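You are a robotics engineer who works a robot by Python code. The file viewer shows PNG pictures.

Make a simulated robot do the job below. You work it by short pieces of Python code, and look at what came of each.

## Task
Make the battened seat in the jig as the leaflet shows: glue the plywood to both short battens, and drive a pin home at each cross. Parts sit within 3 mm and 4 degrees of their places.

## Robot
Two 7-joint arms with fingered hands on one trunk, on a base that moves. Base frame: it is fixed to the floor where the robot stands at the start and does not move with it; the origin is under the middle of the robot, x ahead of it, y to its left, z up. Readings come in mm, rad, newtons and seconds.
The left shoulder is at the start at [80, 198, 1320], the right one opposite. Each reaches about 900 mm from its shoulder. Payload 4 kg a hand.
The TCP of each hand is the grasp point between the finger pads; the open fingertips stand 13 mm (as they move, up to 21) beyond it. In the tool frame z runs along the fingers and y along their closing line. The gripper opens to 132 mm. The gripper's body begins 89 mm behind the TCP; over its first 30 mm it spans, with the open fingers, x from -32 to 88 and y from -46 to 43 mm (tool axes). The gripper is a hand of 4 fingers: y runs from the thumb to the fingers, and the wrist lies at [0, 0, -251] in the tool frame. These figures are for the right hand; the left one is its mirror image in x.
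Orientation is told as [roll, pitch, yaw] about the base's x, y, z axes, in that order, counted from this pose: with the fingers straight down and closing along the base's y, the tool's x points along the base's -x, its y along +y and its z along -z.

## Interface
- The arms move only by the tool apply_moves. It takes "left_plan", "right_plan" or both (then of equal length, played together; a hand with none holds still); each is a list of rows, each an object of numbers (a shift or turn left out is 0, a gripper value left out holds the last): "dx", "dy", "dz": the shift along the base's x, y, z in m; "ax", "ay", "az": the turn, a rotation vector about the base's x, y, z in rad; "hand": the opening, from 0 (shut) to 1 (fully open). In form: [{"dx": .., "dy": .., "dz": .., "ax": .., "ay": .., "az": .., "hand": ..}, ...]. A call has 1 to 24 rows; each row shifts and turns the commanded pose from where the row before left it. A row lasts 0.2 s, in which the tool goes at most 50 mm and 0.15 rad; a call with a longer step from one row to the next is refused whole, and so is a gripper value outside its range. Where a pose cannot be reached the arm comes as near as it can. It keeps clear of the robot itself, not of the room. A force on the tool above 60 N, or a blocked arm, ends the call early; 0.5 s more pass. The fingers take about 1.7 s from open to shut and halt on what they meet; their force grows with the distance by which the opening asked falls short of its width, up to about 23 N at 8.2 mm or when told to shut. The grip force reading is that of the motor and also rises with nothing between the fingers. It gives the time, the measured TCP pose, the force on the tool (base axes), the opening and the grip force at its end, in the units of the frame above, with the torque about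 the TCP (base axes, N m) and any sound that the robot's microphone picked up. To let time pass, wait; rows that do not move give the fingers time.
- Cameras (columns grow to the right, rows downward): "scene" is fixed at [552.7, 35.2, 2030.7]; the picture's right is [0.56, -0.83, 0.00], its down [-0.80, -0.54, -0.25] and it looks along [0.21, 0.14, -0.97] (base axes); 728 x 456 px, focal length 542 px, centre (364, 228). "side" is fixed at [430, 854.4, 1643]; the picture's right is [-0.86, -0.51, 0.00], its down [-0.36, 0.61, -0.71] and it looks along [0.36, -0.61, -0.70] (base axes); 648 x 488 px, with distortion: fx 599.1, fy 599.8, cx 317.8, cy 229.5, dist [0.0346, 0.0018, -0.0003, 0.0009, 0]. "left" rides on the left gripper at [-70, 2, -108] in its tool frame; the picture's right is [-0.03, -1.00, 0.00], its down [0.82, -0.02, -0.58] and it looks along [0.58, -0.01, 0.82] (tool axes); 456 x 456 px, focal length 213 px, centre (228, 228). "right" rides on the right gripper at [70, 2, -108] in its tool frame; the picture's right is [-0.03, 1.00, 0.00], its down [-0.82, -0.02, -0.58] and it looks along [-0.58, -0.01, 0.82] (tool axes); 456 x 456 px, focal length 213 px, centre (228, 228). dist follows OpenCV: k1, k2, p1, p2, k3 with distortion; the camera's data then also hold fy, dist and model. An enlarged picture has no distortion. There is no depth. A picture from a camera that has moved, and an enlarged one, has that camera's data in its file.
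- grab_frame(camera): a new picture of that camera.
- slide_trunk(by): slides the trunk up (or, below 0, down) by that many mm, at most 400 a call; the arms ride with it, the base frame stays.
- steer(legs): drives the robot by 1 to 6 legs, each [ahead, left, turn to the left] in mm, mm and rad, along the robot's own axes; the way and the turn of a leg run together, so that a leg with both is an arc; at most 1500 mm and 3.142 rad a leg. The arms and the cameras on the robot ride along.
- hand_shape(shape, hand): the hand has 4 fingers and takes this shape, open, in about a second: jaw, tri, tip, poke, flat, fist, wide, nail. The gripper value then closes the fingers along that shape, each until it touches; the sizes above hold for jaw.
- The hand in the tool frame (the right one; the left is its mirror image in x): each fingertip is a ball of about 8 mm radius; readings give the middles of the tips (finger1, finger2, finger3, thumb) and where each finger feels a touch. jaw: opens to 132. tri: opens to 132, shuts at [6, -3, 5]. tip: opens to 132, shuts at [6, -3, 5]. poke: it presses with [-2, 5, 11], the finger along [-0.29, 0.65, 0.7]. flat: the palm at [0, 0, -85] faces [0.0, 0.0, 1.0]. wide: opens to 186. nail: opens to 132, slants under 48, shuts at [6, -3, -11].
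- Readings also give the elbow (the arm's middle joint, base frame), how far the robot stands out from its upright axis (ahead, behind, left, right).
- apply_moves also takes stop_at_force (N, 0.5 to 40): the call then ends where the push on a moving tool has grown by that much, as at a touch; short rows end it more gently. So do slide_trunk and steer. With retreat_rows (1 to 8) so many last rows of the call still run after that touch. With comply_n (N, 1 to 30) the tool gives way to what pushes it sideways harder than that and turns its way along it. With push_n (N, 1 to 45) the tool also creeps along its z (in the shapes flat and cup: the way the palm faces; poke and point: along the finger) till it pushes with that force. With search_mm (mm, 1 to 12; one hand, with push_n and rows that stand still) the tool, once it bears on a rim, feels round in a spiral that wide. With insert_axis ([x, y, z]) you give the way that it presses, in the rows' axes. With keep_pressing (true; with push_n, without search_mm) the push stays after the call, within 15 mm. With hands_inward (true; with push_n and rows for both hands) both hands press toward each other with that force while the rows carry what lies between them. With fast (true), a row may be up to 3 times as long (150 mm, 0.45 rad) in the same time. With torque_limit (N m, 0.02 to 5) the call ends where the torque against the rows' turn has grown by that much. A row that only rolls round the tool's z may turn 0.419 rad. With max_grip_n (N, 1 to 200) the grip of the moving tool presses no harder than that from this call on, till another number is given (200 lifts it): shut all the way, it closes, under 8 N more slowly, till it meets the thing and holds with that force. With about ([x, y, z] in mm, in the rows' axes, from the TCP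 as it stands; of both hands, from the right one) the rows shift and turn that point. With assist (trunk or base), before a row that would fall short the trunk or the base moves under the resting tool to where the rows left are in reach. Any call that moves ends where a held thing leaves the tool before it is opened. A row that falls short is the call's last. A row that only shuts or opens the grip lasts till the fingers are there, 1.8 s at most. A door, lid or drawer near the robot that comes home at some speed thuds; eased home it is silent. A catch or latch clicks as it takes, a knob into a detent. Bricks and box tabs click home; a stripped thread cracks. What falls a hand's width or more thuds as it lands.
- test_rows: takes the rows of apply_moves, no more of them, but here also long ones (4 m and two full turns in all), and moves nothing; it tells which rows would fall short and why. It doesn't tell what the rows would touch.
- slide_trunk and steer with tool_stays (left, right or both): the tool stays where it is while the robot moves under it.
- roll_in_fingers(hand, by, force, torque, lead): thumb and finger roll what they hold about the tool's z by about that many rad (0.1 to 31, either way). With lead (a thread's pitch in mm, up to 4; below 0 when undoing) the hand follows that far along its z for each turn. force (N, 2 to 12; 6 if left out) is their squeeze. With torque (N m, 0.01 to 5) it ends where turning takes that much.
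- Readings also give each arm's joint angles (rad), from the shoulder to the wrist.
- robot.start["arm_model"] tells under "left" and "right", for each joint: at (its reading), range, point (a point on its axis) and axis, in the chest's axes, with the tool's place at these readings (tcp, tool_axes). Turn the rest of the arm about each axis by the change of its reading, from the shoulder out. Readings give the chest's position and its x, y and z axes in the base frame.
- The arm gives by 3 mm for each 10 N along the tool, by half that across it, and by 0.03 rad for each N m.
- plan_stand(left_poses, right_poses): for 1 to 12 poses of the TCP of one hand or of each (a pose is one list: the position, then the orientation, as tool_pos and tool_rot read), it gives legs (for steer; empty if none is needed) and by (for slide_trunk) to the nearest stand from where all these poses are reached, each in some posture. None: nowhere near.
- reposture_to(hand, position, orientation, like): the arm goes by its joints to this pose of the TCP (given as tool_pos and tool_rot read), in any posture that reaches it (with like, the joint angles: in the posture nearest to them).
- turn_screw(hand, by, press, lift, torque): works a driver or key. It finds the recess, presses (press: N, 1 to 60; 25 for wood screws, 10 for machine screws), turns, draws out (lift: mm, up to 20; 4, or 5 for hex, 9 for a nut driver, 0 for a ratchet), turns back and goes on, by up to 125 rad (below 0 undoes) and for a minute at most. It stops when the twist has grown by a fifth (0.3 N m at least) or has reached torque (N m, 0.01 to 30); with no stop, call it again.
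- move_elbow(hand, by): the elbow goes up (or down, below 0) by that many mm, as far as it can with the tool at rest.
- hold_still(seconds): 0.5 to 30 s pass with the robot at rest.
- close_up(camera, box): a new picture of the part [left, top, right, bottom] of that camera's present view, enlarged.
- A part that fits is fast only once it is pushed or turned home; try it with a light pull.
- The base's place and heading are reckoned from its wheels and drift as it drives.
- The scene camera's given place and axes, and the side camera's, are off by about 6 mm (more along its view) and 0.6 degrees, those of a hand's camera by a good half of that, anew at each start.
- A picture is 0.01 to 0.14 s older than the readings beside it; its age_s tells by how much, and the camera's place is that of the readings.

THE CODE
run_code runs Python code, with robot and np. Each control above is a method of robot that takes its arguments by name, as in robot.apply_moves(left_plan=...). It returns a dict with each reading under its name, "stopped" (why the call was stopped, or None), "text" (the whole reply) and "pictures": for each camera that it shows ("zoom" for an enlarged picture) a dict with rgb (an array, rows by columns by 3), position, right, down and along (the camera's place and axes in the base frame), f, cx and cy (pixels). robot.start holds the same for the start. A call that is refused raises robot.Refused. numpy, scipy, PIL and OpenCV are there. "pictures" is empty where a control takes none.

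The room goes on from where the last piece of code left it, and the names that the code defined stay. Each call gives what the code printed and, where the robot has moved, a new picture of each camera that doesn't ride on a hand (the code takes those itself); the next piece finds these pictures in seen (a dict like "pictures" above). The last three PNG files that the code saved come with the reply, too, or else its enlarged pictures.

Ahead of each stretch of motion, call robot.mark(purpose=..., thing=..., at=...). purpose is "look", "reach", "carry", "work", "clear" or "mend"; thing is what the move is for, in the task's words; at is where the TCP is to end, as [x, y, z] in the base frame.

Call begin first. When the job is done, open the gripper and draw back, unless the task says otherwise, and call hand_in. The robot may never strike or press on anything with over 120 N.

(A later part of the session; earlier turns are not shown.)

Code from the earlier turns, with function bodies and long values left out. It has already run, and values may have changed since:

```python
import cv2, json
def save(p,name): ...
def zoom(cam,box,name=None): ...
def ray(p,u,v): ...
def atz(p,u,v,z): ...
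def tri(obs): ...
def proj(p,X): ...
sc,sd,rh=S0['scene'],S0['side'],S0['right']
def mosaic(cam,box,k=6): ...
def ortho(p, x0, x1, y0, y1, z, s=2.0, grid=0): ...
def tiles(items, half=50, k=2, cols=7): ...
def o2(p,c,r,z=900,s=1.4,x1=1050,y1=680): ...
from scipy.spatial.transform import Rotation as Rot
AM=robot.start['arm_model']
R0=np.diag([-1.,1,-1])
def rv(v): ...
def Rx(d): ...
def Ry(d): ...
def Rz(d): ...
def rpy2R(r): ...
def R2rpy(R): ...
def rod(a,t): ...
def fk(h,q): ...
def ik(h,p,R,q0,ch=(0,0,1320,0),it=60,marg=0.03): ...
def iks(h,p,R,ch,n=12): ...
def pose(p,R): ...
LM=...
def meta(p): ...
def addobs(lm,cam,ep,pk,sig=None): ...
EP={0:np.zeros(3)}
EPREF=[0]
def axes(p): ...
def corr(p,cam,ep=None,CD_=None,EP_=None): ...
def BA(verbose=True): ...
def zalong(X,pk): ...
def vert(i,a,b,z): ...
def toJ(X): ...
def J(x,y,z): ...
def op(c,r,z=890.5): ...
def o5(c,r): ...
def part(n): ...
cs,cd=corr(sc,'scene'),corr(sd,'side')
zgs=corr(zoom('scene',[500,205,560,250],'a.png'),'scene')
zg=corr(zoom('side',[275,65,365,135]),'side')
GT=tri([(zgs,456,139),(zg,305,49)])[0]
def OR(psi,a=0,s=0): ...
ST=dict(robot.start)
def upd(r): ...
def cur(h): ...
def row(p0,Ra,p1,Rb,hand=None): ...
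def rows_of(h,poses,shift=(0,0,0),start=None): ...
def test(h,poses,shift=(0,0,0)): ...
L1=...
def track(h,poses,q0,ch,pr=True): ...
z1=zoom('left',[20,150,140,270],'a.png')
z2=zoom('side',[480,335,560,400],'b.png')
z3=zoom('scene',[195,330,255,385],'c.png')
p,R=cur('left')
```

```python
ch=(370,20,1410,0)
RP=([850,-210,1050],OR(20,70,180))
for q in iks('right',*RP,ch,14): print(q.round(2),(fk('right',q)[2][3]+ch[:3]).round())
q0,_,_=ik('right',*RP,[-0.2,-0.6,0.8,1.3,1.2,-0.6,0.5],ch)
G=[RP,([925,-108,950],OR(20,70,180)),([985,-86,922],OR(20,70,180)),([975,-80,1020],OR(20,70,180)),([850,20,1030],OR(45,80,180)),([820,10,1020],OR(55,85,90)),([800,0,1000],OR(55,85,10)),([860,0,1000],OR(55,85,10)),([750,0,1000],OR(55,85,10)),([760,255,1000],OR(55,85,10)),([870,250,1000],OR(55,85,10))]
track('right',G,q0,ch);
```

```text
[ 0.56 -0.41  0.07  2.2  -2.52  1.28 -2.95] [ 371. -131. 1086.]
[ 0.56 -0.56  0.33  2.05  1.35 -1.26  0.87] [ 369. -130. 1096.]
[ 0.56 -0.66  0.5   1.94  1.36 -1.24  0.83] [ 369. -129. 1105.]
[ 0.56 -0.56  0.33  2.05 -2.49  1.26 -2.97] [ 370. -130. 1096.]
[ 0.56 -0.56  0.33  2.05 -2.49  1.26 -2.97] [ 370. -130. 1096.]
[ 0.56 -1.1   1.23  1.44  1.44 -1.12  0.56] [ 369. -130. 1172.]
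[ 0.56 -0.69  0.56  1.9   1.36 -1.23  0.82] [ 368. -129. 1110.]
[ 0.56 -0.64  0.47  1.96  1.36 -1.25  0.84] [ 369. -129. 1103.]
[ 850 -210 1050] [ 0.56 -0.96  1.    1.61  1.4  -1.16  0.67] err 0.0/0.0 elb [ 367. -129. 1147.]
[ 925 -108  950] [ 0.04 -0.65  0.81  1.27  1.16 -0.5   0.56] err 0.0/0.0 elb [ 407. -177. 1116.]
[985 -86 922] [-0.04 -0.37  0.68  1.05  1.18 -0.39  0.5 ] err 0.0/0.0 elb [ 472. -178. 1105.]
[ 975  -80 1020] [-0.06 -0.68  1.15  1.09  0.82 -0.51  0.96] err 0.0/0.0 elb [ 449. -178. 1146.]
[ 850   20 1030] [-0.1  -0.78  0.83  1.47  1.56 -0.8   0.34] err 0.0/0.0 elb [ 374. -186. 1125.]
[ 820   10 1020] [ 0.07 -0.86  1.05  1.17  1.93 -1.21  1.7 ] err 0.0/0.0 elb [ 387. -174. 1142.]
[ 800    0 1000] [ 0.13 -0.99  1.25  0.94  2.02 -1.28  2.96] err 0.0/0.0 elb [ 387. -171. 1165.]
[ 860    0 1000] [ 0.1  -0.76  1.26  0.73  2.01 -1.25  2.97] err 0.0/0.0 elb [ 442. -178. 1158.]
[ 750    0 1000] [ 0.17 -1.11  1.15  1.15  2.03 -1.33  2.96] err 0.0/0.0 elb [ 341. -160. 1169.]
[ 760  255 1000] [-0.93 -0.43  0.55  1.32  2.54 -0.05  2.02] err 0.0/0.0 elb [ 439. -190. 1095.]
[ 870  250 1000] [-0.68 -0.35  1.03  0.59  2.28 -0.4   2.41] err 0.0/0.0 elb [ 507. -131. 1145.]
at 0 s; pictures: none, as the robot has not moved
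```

```python
def show(r,hs=('left','right')):
    upd(r);print('t',r.get('t'),'stopped:',r['stopped'])
    for h in hs:
        print(' ',h,r[h+'_tool_pos'],np.degrees(r[h+'_tool_rot']).round(1),'F',r[h+'_contact_force'],'T',r[h+'_torque'],'gap',r[h+'_finger_gap'],'grip',r[h+'_grasp_force'],'q',r[h+'_joint angles'])
    known=('t:','left_','right_','trunk','robot x','stands out','chest')
    ex=[l for l in r['text'].split('\n') if not l.startswith(known)]
    if ex: print('  >>',' | '.join(ex))
    return r
RP=([885,-215,1040],OR(8,70,180))
q0,e1,e2=ik('right',*RP,[0,-0.7,0.9,1.4,1.3,-0.9,0.6],ch);print(q0.round(2),e1,e2,fk('right',q0)[2][3].round())
robot.mark(purpose='reach',thing='long batten',at=[428,314,1076])
r=show(robot.slide_trunk(by=90))
tp=np.array(RP[0])-[370,20,0]
robot.mark(purpose='reach',thing='glue bottle',at=tp.tolist())
r=show(robot.reposture_to(hand='right',position=tp.tolist(),orientation=R2rpy(RP[1]).tolist(),like=q0.tolist()))
print(r['text'])
```

```text
[ 0.33 -0.97  1.04  1.54  1.02 -0.7   0.83] 0.009341489021090247 8.472322203114158e-05 [  -9. -169. -260.]
t 1.6 stopped: None
  left [427.9, 312.5, 1075.9] [-0.1  0.1  0. ] F [0.0, 0.8, -0.4] T [0.06, -0.02, 0.02] gap 131.8 grip 0.1 q [0.321, -0.578, 1.682, 0.932, 1.215, -2.773, 2.464]
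  right [616.0, -3.6, 1168.0] [ 0.   0.1 -0.1] F [0.2, 0.2, 0.0] T [-0.01, -0.01, 0.0] gap 132.0 grip 0.1 q [-0.346, 0.728, 0.785, 0.55, 1.84, 2.868, 0.614]
Traceback (most recent call last):
  File "code22", line 16, in <module>
    r=show(robot.reposture_to(hand='right',position=tp.tolist(),orientation=R2rpy(RP[1]).tolist(),like=q0.tolist()))
           ~~~~~~~~~~~~~~~~~~^^^^^^^^^^^^^^^^^^^^^^^^^^^^^^^^^^^^^^^^^^^^^^^^^^^^^^^^^^^^^^^^^^^^^^^^^^^^^^^^^^^^^^
Refused: it found no way there; nothing moved
at 2 s; pictures: scene, side
```

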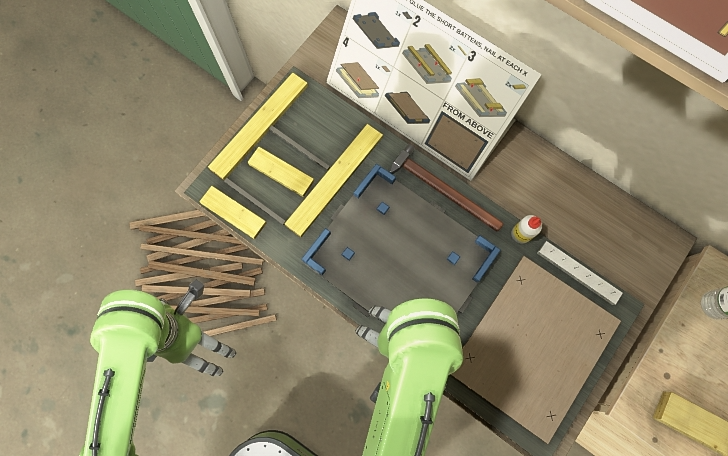

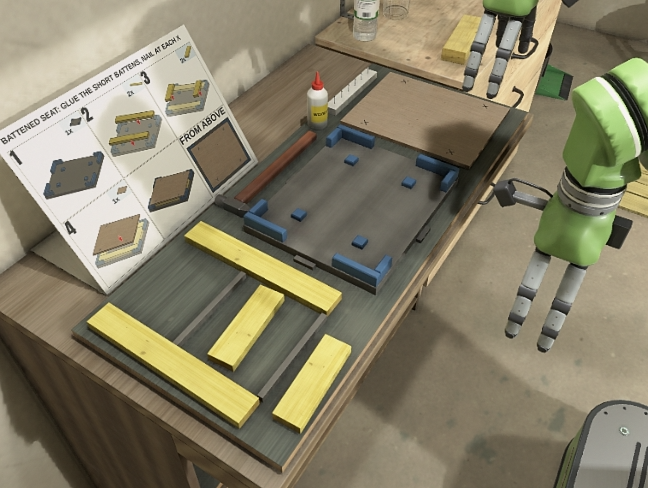

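```python
def chest():
    return tuple(ST['chest position'])+(np.degrees(ST['robot x, y, heading'][2]),)
def jpath(h,qa,qb,c,n=11,pr=True):
    P=np.array([Rz(c[3])@fk(h,qa+(qb-qa)*t)[0]+c[:3] for t in np.linspace(0,1,n)])
    d=P[-1]-P[0];t=np.clip((P-P[0])@d/(d@d),0,1);dev=np.linalg.norm(P-P[0]-t[:,None]*d,axis=1)
    if pr: print(P.round())
    return dev.max(),P[:,2].min()-min(P[0,2],P[-1,2])
qa=np.array(ST['right_joint angles']);c=chest();print(c)
print(jpath('right',qa,q0,c))
for tp,R in [([515,-235,1040],OR(8,70,180)),([520,-300,1080],OR(0,60,180)),([560,-330,1100],OR(-10,65,180)),([560,-250,1100],OR(0,55,180)),([560,-250,1100],OR(0,55,90))]:
    q,e1,e2=ik('right',tp,R,[0,-0.5,0.9,1.4,1.3,-0.9,0.6],c);print(tp,q.round(2),round(e1,2),jpath('right',qa,q,c,pr=False))
    print(test('right',[(tp,R)])['text'].split('\n')[0])
```

```text
(4.3, 1.2, 1406.6, np.float64(0.057295779513082325))
[[ 616.   -4. 1170.]
 [ 649. -127. 1132.]
 [ 668. -237. 1128.]
 [ 674. -322. 1147.]
 [ 672. -373. 1177.]
 [ 666. -390. 1204.]
 [ 657. -378. 1215.]
 [ 644. -346. 1203.]
 [ 621. -305. 1165.]
 [ 581. -265. 1106.]
 [ 520. -233. 1037.]]
(np.float64(272.0175645908175), np.float64(0.0))
[515, -235, 1040] [ 0.34 -0.95  0.98  1.61  1.02 -0.73  0.86] 0.0 (np.float64(276.08734267958164), np.float64(0.0))
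right hand would fall short: row 1 (row 1: joint 5 at its end (1 is at the shoulder); short by 161.0 mm and 1.728 rad; another posture of the arm reaches the last pose; with assist the robot looks for a place from which the rows are in reach)
[520, -300, 1080] [ 0.44 -0.98  1.25  1.56  0.77 -1.04  1.3 ] 0.0 (np.float64(292.00926360223116), np.float64(0.0))
right hand would fall short: row 1 (row 1: joint 5 at its end (1 is at the shoulder); short by 157.0 mm and 1.536 rad; another posture of the arm reaches the last pose; with assist the robot looks for a place from which the rows are in reach)
[560, -330, 1100] [ 0.35 -0.91  1.32  1.42  0.46 -0.83  1.52] 0.02 (np.float64(271.0742767032094), np.float64(0.0))
right hand would fall short: row 1 (row 1: the arm would meet the robot's body; short by 32.0 mm and 0.297 rad; another posture of the arm reaches the last pose; with assist the robot looks for a place from which the rows are in reach)
[560, -250, 1100] [ 0.19 -0.9   1.4   1.43  0.5  -1.15  1.67] 0.0 (np.float64(309.7958421683158), np.float64(0.0))
right hand would fall short: row 1 (row 1: joint 5 at its end (1 is at the shoulder); short by 106.0 mm and 1.274 rad; another posture of the arm reaches the last pose; with assist the robot looks for a place from which the rows are in reach)
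[560, -250, 1100] [ 0.27 -1.09  1.63  1.24  0.62 -0.97  2.97] 11.57 (np.float64(282.1064199278631), np.float64(0.0))
every row is in reach
at 2 s; pictures: scene, side
```

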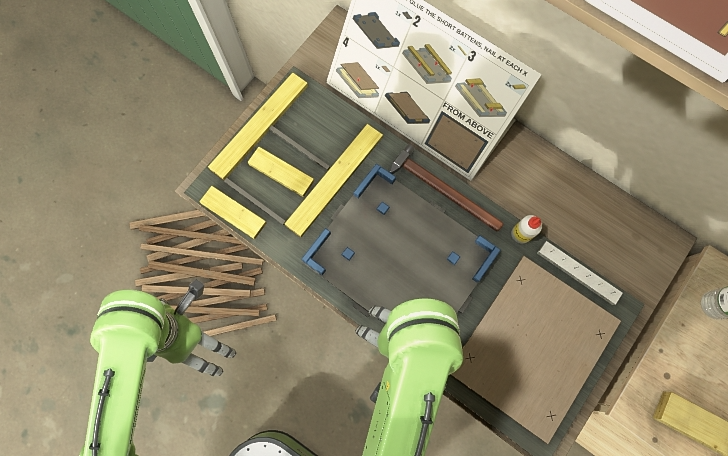

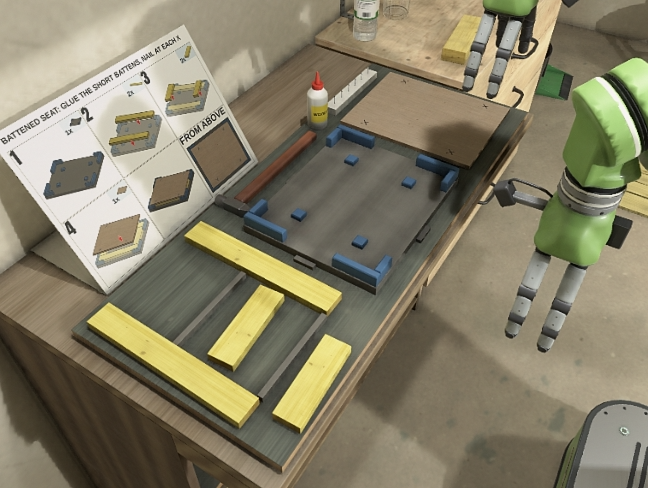

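```python
from scipy.optimize import minimize
def cost(q):
    p,R,ps,_=fk('right',q);p=p+c[:3]
    dev,dz=jpath('right',qa,q,c,pr=False)
    return np.sum(((p-[540,-250,1070])/100)**2)+(Rot.from_matrix(R@RP[1].T).magnitude()/.4)**2+max(0,dev-180)**2/20+max(0,q[5]+.3)**2*100+max(0,q[0]-.15)**2*100+max(0,-q[1]-.85)**2*100+max(0,q[2]-1.45)**2*100+max(0,-dz-30)**2/20
s=minimize(cost,[0,-0.6,0.9,1.4,1.3,-0.4,0.6],method='Nelder-Mead',options=dict(maxiter=2500,xatol=1e-3,fatol=1e-3))
qb=s.x;p,R,ps,_=fk('right',qb);print(s.fun,qb.round(2),(p+c[:3]).round(),R.round(2),jpath('right',qa,qb,c))
```

```text
[[ 616.   -4. 1170.]
 [ 632.  -72. 1117.]
 [ 649. -130. 1076.]
 [ 664. -177. 1044.]
 [ 677. -209. 1019.]
 [ 683. -228. 1002.]
 [ 682. -233.  992.]
 [ 672. -226.  988.]
 [ 651. -210.  991.]
 [ 620. -187. 1002.]
 [ 578. -159. 1018.]]
1.726816074593211 [ 0.01 -0.86  1.2   0.96  2.46 -0.28 -0.78] [ 578. -160. 1018.] [[ 0.08  0.16  0.98]
 [ 0.01 -0.99  0.16]
 [ 1.    0.   -0.08]] (np.float64(129.94304882330627), np.float64(-30.06611776780221))
at 2 s; pictures: none, as the robot has not moved
```

```python
def cost(q):
    p,R,ps,_=fk('right',q);p=p+c[:3]
    dev,dz=jpath('right',qa,q,c,pr=False)
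    return np.sum(((p-[520,-270,1050])/40)**2)+(Rot.from_matrix(R@RP[1].T).magnitude()/.4)**2+max(0,dev-180)**2/20+max(0,q[5]+.35)**2*100+max(0,q[0]-.15)**2*100+max(0,-q[1]-.9)**2*100+max(0,q[2]-1.45)**2*100+max(0,-dz-35)**2/20
s=minimize(cost,[0.1,-0.8,0.9,1.3,1.9,-0.4,-0.2],method='Nelder-Mead',options=dict(maxiter=3000,xatol=1e-3,fatol=1e-3))
qb=s.x;p,R,ps,_=fk('right',qb);print(s.fun,qb.round(2),(p+c[:3]).round(),R.round(2),jpath('right',qa,qb,c))
```

```text
[[ 616.   -4. 1170.]
 [ 640. -100. 1119.]
 [ 656. -187. 1087.]
 [ 665. -261. 1070.]
 [ 667. -316. 1064.]
 [ 663. -350. 1065.]
 [ 652. -362. 1067.]
 [ 635. -354. 1067.]
 [ 609. -328. 1064.]
 [ 575. -287. 1056.]
 [ 529. -237. 1045.]]
2.1989727914123343 [ 0.24 -0.91  0.9   1.46  1.78 -0.31 -0.11] [ 529. -237. 1045.] [[ 0.08  0.03  1.  ]
 [ 0.04 -1.    0.03]
 [ 1.    0.04 -0.08]] (np.float64(176.7181935167252), np.float64(0.0))
at 2 s; pictures: none, as the robot has not moved
```

```python
tp=(p+c[:3]);R=Rz(c[3])@R
robot.mark(purpose='reach',thing='glue bottle',at=tp.tolist())
r=show(robot.reposture_to(hand='right',position=tp.tolist(),orientation=R2rpy(R).tolist(),like=qb.tolist()))
robot.mark(purpose='reach',thing='long batten',at=[798,333,1076])
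r=show(robot.steer(legs=[[370,20,0]]))
print(r['text'])
```

```text
Traceback (most recent call last):
  File "code26", line 4, in <module>
    r=show(robot.reposture_to(hand='right',position=tp.tolist(),orientation=R2rpy(R).tolist(),like=qb.tolist()))
           ~~~~~~~~~~~~~~~~~~^^^^^^^^^^^^^^^^^^^^^^^^^^^^^^^^^^^^^^^^^^^^^^^^^^^^^^^^^^^^^^^^^^^^^^^^^^^^^^^^^^
Refused: it found no way there; nothing moved
at 2 s; pictures: scene, side
```

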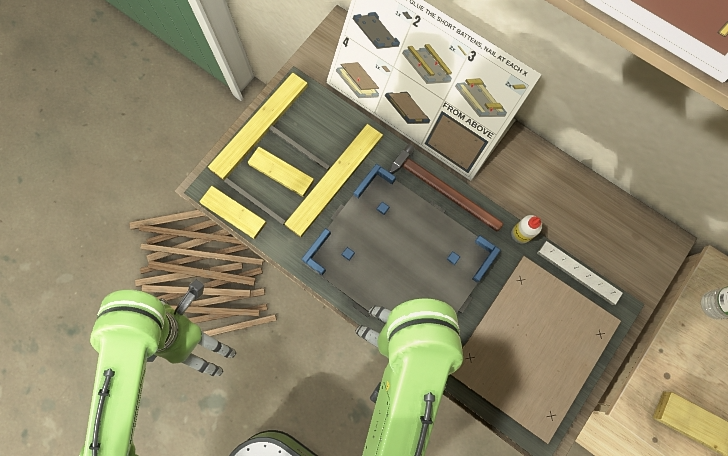

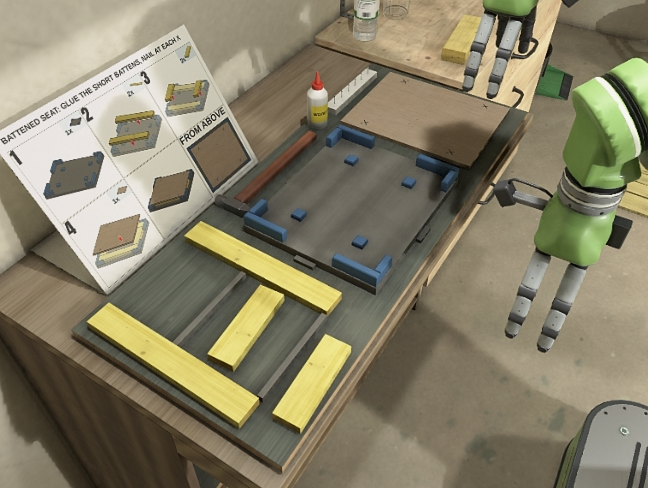

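```python
def jposes(h,qa,qb,c,n):
    out=[]
    for t in np.linspace(0,1,n+1)[1:]:
        p,R,_,_=fk(h,qa+(qb-qa)*t);out.append((Rz(c[3])@p+c[:3],Rz(c[3])@R))
    return out
print(test('right',jposes('right',qa,qb,c,24))['text'])
print(fk('right',qb)[2].round())
for qq in ([0,-0.7,0.9,1.2,1.9,-0.4,-0.2],[-0.1,-0.5,0.7,1.3,1.7,-0.4,0.0],[0.1,-0.5,0.5,1.6,1.7,-0.4,0.0]):
    qq=np.array(qq);print(qq,(fk('right',qq)[0]+c[:3]).round(),jpath('right',qa,qq,c,pr=False),test('right',jposes('right',qa,qq,c,24))['text'].split('\n')[0])
```

```text
right hand would fall short: row 22, 23, 24 (row 22: the arm would meet the robot's body; short by 25.0 mm and 0.14 rad; another posture of the arm reaches the last pose; with assist the robot looks for a place from which the rows are in reach)
right fingertips at the last pose, as now bent (base frame): [[537.0, -311.0, 1067.0], [534.0, -313.0, 1031.0], [529.0, -165.0, 1025.0], [532.0, -163.0, 1061.0]]
[[  76. -199.  100.]
 [  77. -199.    0.]
 [ -52. -167. -104.]
 [ -16. -176. -272.]
 [  74. -198. -319.]
 [ 274. -246. -342.]
 [ 344. -244. -348.]]
[ 0.  -0.7  0.9  1.2  1.9 -0.4 -0.2] [ 573. -114. 1014.] (np.float64(207.75375145868006), np.float64(0.0)) every row is in reach
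[-0.1 -0.5  0.7  1.3  1.7 -0.4  0. ] [ 597.  -60. 1032.] (np.float64(235.9212443172044), np.float64(0.0)) every row is in reach
[ 0.1 -0.5  0.5  1.6  1.7 -0.4  0. ] [ 586. -162. 1075.] (np.float64(198.93865447207065), np.float64(0.0)) every row is in reach
at 2 s; pictures: scene, side
```

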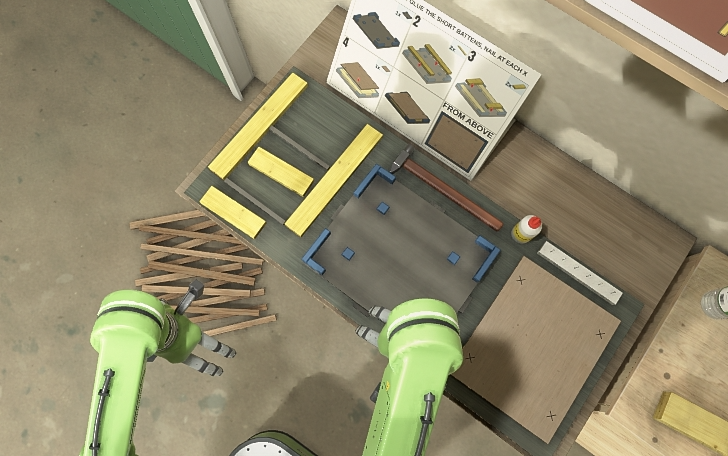

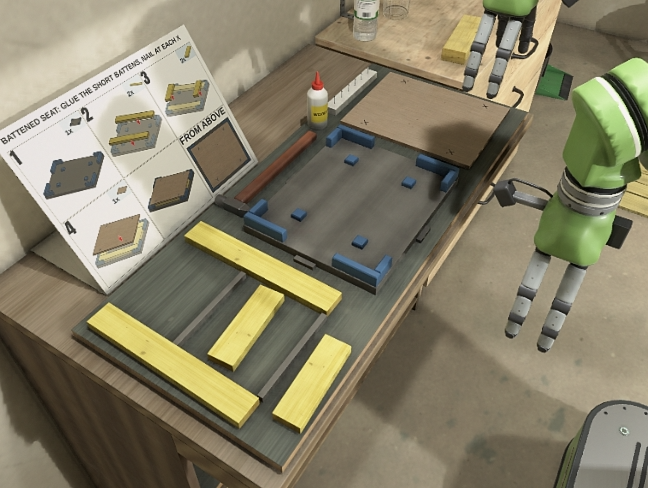

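```python
qb=np.array([0.14,-0.5,0.5,1.58,1.85,-0.4,-0.15])
p,R,_,_=fk('right',qb);tp=p+c[:3];R=Rz(c[3])@R
print(tp.round(),R.round(2),jpath('right',qa,qb,c,pr=False))
t=test('right',jposes('right',qa,qb,c,24))['text'].split('\n')[0];print(t)
if t.startswith('every'):
    robot.mark(purpose='reach',thing='glue bottle',at=tp.tolist())
    r=show(robot.reposture_to(hand='right',position=tp.tolist(),orientation=R2rpy(R).tolist(),like=qb.tolist()))
```

```text
[ 586. -183. 1077.] [[-0.09  0.19  0.98]
 [ 0.07 -0.98  0.2 ]
 [ 0.99  0.09  0.07]] (np.float64(184.7260051284203), np.float64(0.0))
every row is in reach
t 6.7 stopped: None
  left [427.9, 312.8, 1076.6] [0.1 0.1 0. ] F [0.5, -0.4, 0.2] T [-0.02, -0.02, 0.0] gap 131.8 grip 0.0 q [0.321, -0.569, 1.681, 0.923, 1.208, -2.766, 2.459]
  right [585.1, -185.3, 1076.4] [128.6  83.7 -40.1] F [-0.6, 0.6, -0.4] T [-0.02, 0.0, -0.01] gap 132.1 grip 0.1 q [0.138, -0.508, 0.513, 1.571, 1.859, -0.4, -0.159]
at 7 s; pictures: scene, side
```

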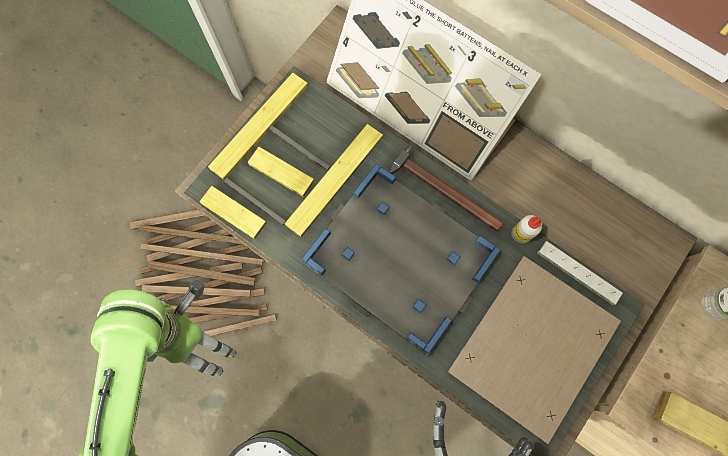

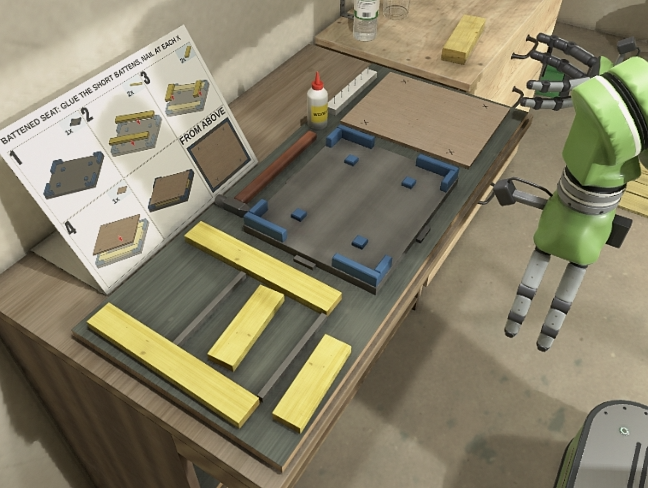

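```python
M0b=mosaic('scene',[285,140,650,456]); M1b=mosaic('side',[200,55,545,310])
r=robot.grab_frame(camera='right');pr0=r['pictures']['right'];save(cv2.resize(pr0['rgb'],None,fx=2,fy=2,interpolation=cv2.INTER_CUBIC),'a.png')
z=zoom('scene',[410,392,490,442],'b.png')
z=zoom('side',[360,140,560,420],'c.png')
```

```text
at 7 s; pictures: a.png, b.png, c.png
```

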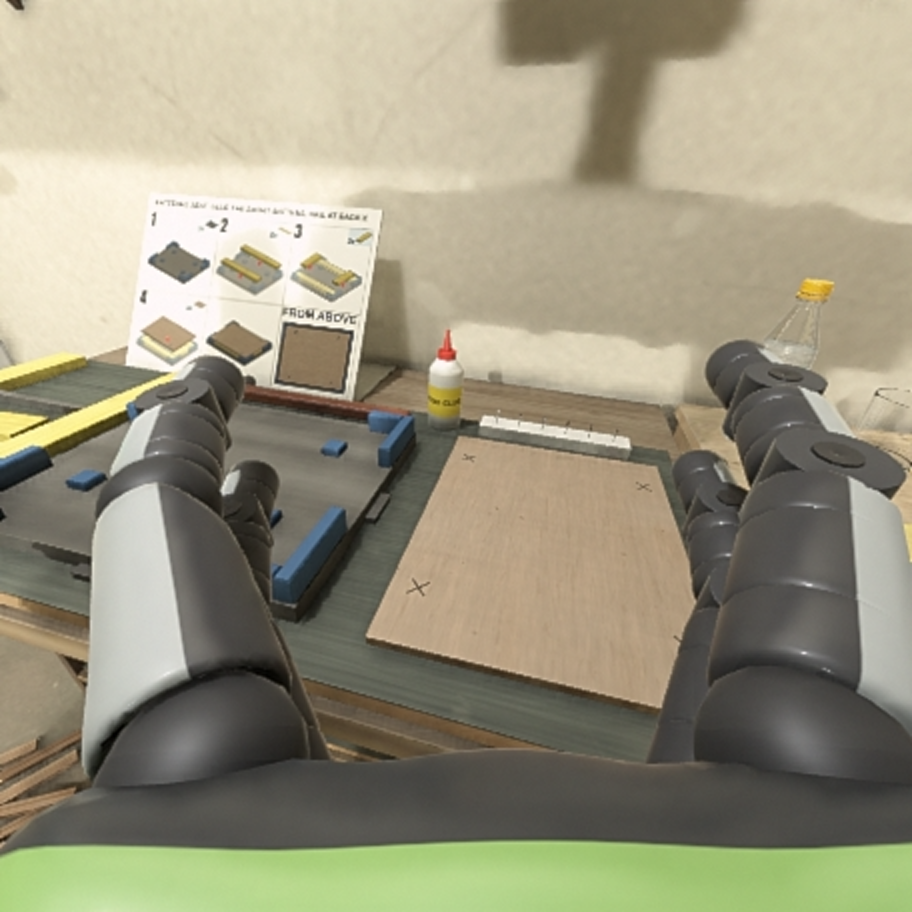

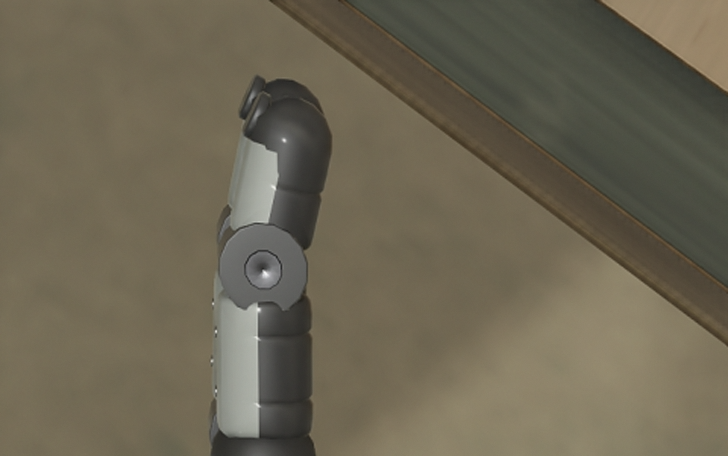

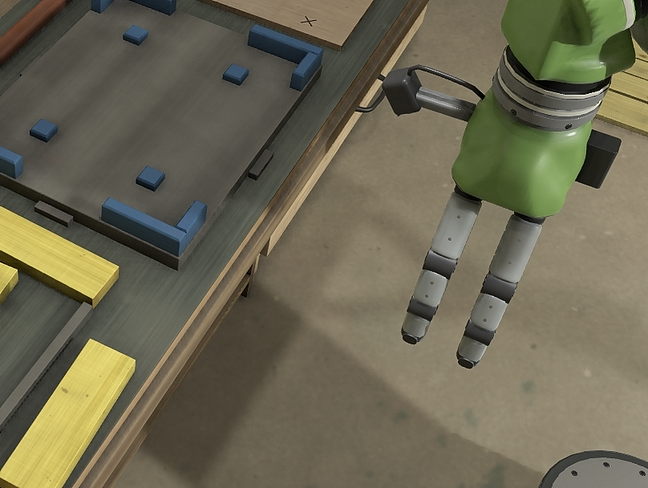

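```python
def patch(p,X,half,s):
    return ortho(p,X[0]-half,X[0]+half,X[1]-half,X[1]+half,X[2],s)
def zoom_at(cam,X,ep=None,mm=30,base=None,kmax=6):
    base=base or robot.grab_frame(camera=cam)['pictures'][cam];b=corr(base,cam,ep);uv=proj(b,X);H,W=base['rgb'].shape[:2]
    d=(np.array(X)-b['position'])@b['along']
    if d<=0 or not(3<uv[0]<W-3 and 3<uv[1]<H-3): return None
    w=min(max(W/kmax,2*mm*b['f']/d*W/H),W);h=w*H/W
    x=np.clip(uv[0]-w/2,0,W-w);y=np.clip(uv[1]-h/2,0,H-h)
    return robot.close_up(camera=cam,box=[float(x),float(y),float(x+w),float(y+h)])['pictures']['zoom']
def gray(im): return cv2.cvtColor(im,cv2.COLOR_RGB2GRAY).astype(np.float32)
def matchT(T,pc,X,half,srch,s=6):
    I=gray(patch(pc,X,half+srch,s));m=cv2.matchTemplate(cv2.GaussianBlur(I,(0,0),1.5),cv2.GaussianBlur(T,(0,0),1.5),cv2.TM_CCOEFF_NORMED)
    r,c_=np.unravel_index(m.argmax(),m.shape);sc_=m.max()
    if not(0<r<m.shape[0]-1 and 0<c_<m.shape[1]-1): return None,0
    dr=.5*(m[r-1,c_]-m[r+1,c_])/(m[r-1,c_]-2*m[r,c_]+m[r+1,c_]);dc=.5*(m[r,c_-1]-m[r,c_+1])/(m[r,c_-1]-2*m[r,c_]+m[r,c_+1])
    return np.array(X)+[srch-(r+dr)/s,srch-(c_+dc)/s,0],sc_
TPL={}
def mktpl(lm,ref,half): TPL[lm]=(gray(patch(corr(ref,'scene'),LM[lm],half,6)),half)
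def observe(cam,ep,lms,srch=10,thr=.8,add=True):
    base=robot.grab_frame(camera=cam)['pictures'][cam]
    for lm in lms:
        T,half=TPL[lm];z=zoom_at(cam,LM[lm],ep,mm=half+srch+8,base=base)
        if z is None: continue
        pc=corr(z,cam,ep);X,s=matchT(T,pc,LM[lm],half,srch)
        if X is None or s<thr: print(lm,'no match %.2f'%s);continue
        print(lm,cam,'score %.2f'%s,(X-LM[lm]).round(1))
        if add: addobs(lm,cam,ep,(z,*proj(pc,X)),sig=z['f']*(0.0012 if cam in('left','right') else 0.0003))
for l in ('X1','X2','X3','X4'): mktpl(l,M0b,10)
observe('right',0,['X1','X2','X3','X4']);observe('side',0,['X1','X2','X3','X4'])
BA()
print(atz(cd,411,310,0).round(),atz(cd,487,192,700).round(),atz(cd,555,85,0).round())
robot.mark(purpose='reach',thing='long batten',at=[798,333,1076])
r=show(robot.steer(legs=[[370,20,0]]))
print(r['robot x, y, heading'],r['chest position'],r['stands out'])
```

```text
X1 no match 0.00
X2 no match 0.00
X3 no match 0.00
X4 no match 0.00
X1 side score 0.99 [-0.1  0.1  0. ]
X2 side score 0.99 [-0.1 -0.2  0. ]
X3 side score 0.99 [-0.3  0.   0. ]
X4 side score 0.99 [-0.3 -0.2  0. ]
rms 0.23 worst [('A3', 'scene', [-0.2, 0.9]), ('K1', 'scene', [-0.0, -0.8]), ('B3', 'scene', [0.7, -0.2]), ('S1', 'scene', [0.4, 0.6])]
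scene [-2.7 -1.6 -2.3] [-0.15 -0.02 -0.31]
side [1.7 0.6 2.3] [-0.27 -0.09 -0.04]
left [-0.  0.  0.] [-0. -0.  0.]
right [-0.6  0.4  1.4] [ 0.05 -0.2   0.1 ]
{0: array([0., 0., 0.])}
[ 793. -385.    0.] [ 627. -266.  700.] [  757. -2049.     0.]
t 9.2 stopped: None
  left [796.8, 332.1, 1076.4] [ 0.   0.2 -0.1] F [-0.4, 0.3, -0.5] T [-0.02, -0.02, -0.03] gap 131.8 grip 0.0 q [0.323, -0.581, 1.688, 0.93, 1.211, -2.77, 2.459]
  right [952.9, -164.7, 1076.7] [128.   83.8 -40.8] F [-0.2, 0.2, -0.3] T [0.03, 0.0, 0.02] gap 132.1 grip 0.0 q [0.14, -0.515, 0.517, 1.578, 1.857, -0.401, -0.155]
[370.9, 16.6, -0.001] [373.6, 20.3, 1407.3] [618.0, 275.0, 396.0, 283.0]
at 9 s; pictures: scene, side, 185_zoom.png, 186_zoom.png, 187_zoom.png
```

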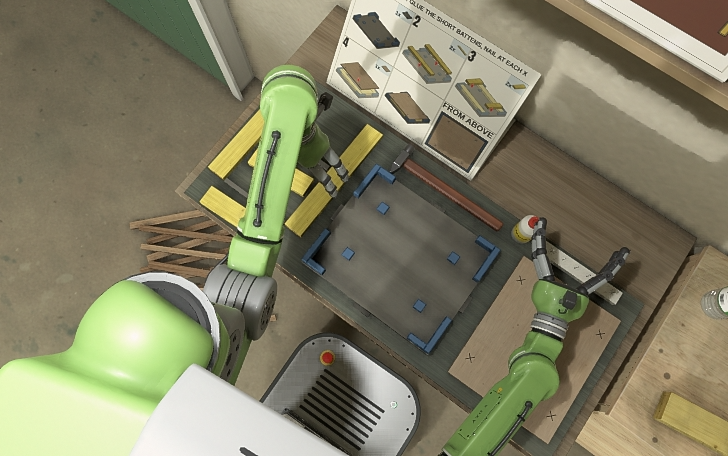

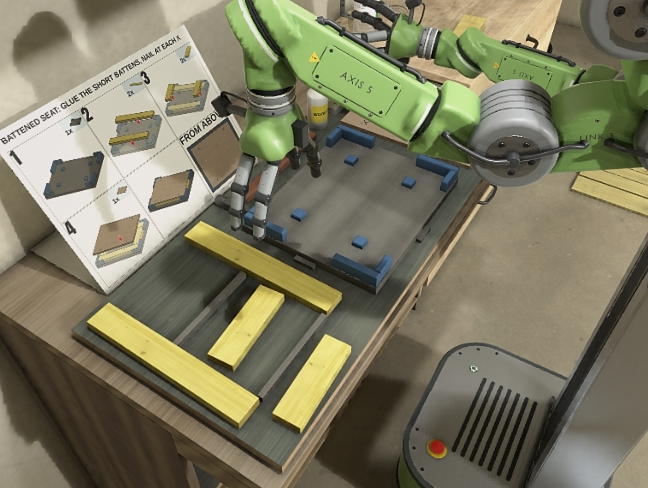

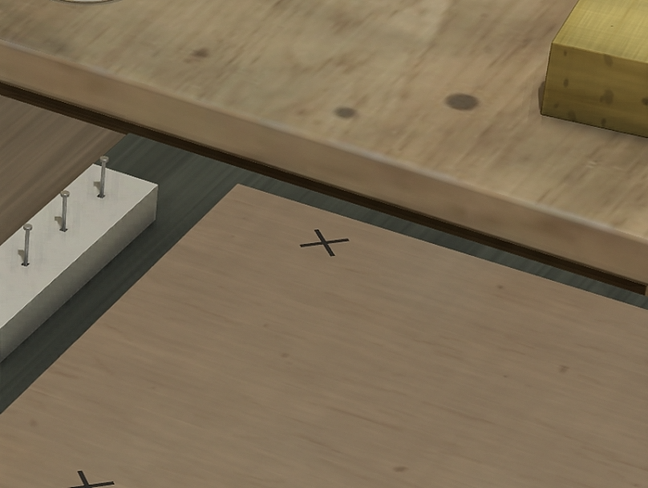

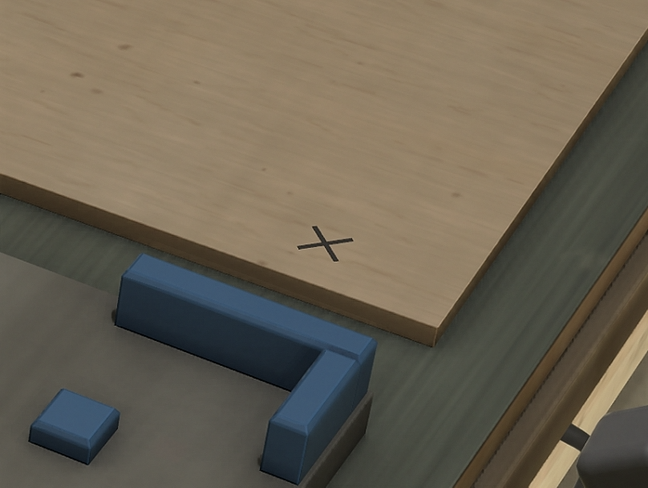

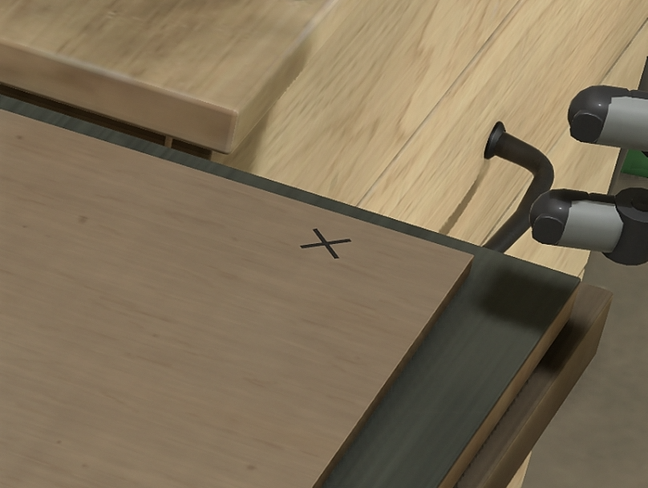

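```python
for l in ('X1','X2','X3','X4','K3'): print(l,proj(corr(pr0,'right',0),LM[l])*2)
EP[1]=np.zeros(3); EPREF[:]=[1]
ML=mosaic('left',[0,0,456,380],k=3)
im=ML['rgb'].copy();pc=corr(ML,'left',1)
for l in LM:
    u=proj(pc,LM[l]);
    if 0<u[0]<1368 and 0<u[1]<1140: cv2.circle(im,tuple(np.round(u).astype(int).tolist()),3,(255,0,255),1);cv2.putText(im,l,tuple((np.round(u)+5).astype(int).tolist()),0,.5,(255,0,255))
save(im,'a.png')
pr1=robot.grab_frame(camera='right')['pictures']['right'];save(cv2.resize(pr1['rgb'],None,fx=2,fy=2,interpolation=cv2.INTER_CUBIC),'b.png')
```

```text
X1 [459.98395648 455.453568  ]
X2 [632.71558661 484.28757709]
X3 [405.76528491 583.10424494]
X4 [669.65251937 640.8949081 ]
K3 [324.9960718  441.77111024]
at 9 s; pictures: a.png, b.png
```

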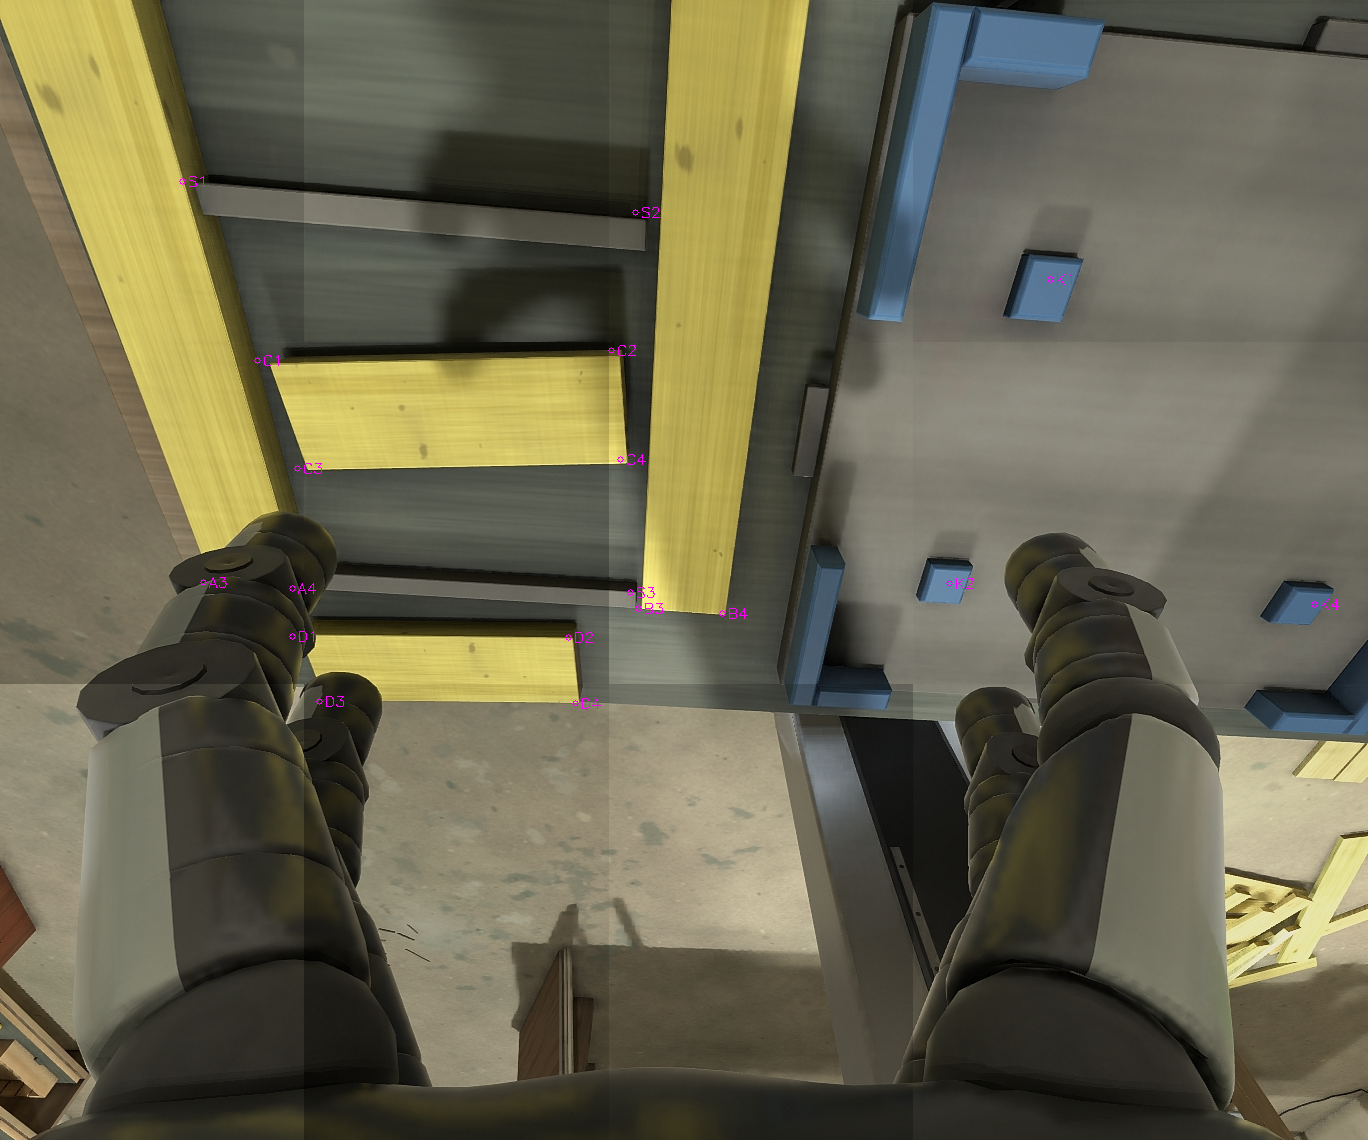

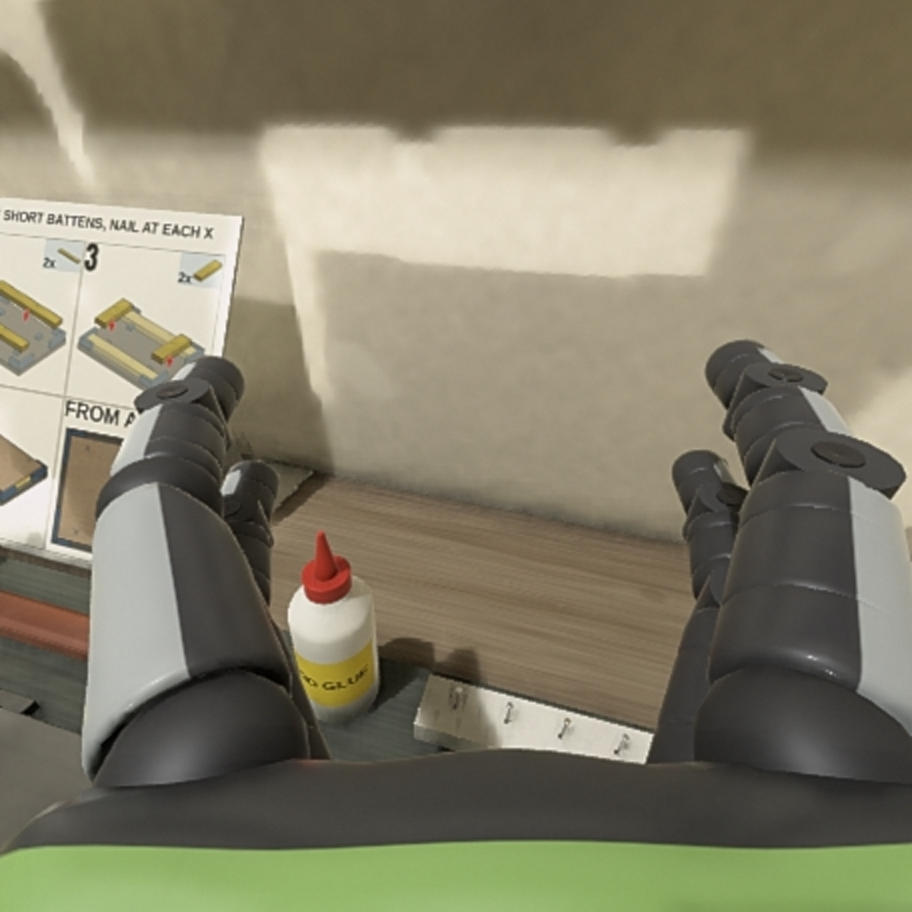

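```python
for l,uv in {'K1':(1043.5,288.5),'K2':(945.5,585),'K4':(1298,604),'S2':(645,219),'C1':(271,364),'C2':(620,355),'C3':(306,470),'C4':(627,463),'B3':(642,608),'B4':(727,615),'D2':(574,637),'D4':(581,702)}.items():
    addobs(l,'left',1,(ML,uv[0]+.5,uv[1]+.5),1.2)
for l,uv in {'X1':(469,457),'X2':(643,487),'X3':(418,587),'K3':(334,446)}.items(): addobs(l,'right',0,(pr0,uv[0]/2,uv[1]/2),.6)
LM['GT']=GT;addobs('GT','scene',0,({**zgs,**meta(sc),**{k:zgs[k] for k in('f','cx','cy')}},456,139));addobs('GT','side',0,({**{k:sd[k] for k in('position','right','down','along')},**{k:zg[k] for k in('f','cx','cy')}},305,49))
addobs('GT','right',0,(pr0,448/2,330/2),.6);addobs('GT','right',1,(pr1,321/2,534/2),.6)
for l,uv in {'H1':(507,722),'H2':(562,737),'H3':(618,753)}.items(): addobs(l,'right',1,(pr1,uv[0]/2,uv[1]/2),.8)
BA()
for l in ('X1','X3','K1','K4','A1','B1','B4','C1','GT','N0'): print(l,LM[l].round(1))
print(np.linalg.norm(LM['P1']-LM['P2']),np.linalg.norm(LM['P4']-LM['P2']),np.linalg.norm(LM['A1']-LM['A3']))
```

```text
rms 0.35 worst [('B4', 'left', [-1.3, -0.9]), ('K3', 'right', [-0.1, -1.2]), ('K1', 'scene', [-0.1, -1.1]), ('K1', 'left', [1.0, 0.6])]
scene [-1.7  2.2 -3.3] [-0.21  0.11 -0.04]
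side [2.3 1.1 4.8] [-0.24  0.1   0.17]
left [-0.3  0.1 -3.4] [0.11 0.43 0.26]
right [-4.3  0.5  4.9] [ 0.07 -0.32  0.21]
{0: array([-4.8584, -1.2579, -0.0026]), 1: array([0., 0., 0.])}
X1 [ 891.7 -143.1  877. ]
X3 [ 691.6 -137.5  877. ]
K1 [856.4 189.8 894.7]
K4 [721.4   8.2 894.7]
A1 [1016.3  551.8  884.2]
B1 [1006.1  332.3  884.2]
B4 [704.1 304.4 884.2]
C1 [821.  505.2 884.2]
GT [982.8 -92.6 998.4]
N0 [ 981.  -165.7  899.9]
239.7228193790062 299.2777320162614 299.5019470196571
at 9 s; pictures: none, as the robot has not moved
```

```python
def ballring(pc,X,r,n=60):
    d=np.array(X)-pc['position'];L=np.linalg.norm(d);d/=L;a=np.cross(d,pc['down']);a/=np.linalg.norm(a);b=np.cross(d,a)
    t=np.linspace(0,2*np.pi,n);rr=r*L/np.sqrt(L*L-r*r)
    return proj(pc,np.array(X)+rr*(np.cos(t)[:,None]*a+np.sin(t)[:,None]*b))
NOM={'right':[[18,74,5],[-18,74,5],[-18,-74,5],[18,-74,5]],'left':[[-18,74,5],[18,74,5],[18,-74,5],[-18,-74,5]]}
ims=[];ZT={}
for h in('left','right'):
    p,R=cur(h);base=robot.grab_frame(camera=h)['pictures'][h];rowi=[]
    for i,t in enumerate(NOM[h]):
        X=p+R@t;z=zoom_at(h,X,1,mm=10,base=base);pc=corr(z,h,1);ZT[h,i]=(z,X)
        im=z['rgb'].copy()
        for u in ballring(pc,X,8.5,40): cv2.circle(im,tuple(np.round(u-.5).astype(int).tolist()),1,(255,0,255),-1)
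        rowi.append(im[58:398,58:398])
    ims.append(np.hstack(rowi))
save(np.vstack(ims),'a.png');print(ST['left_fingertips'],ST['right_fingertips'])
```

```text
[[-18.0, 73.8, 5.4], [18.2, 74.5, 5.1], [18.3, -73.2, 5.0], [-18.2, -73.6, 4.8]] [[18.4, 74.0, 5.3], [-17.7, 74.5, 5.4], [-17.9, -73.9, 4.4], [17.2, -73.5, 5.0]]
at 9 s; pictures: a.png
```

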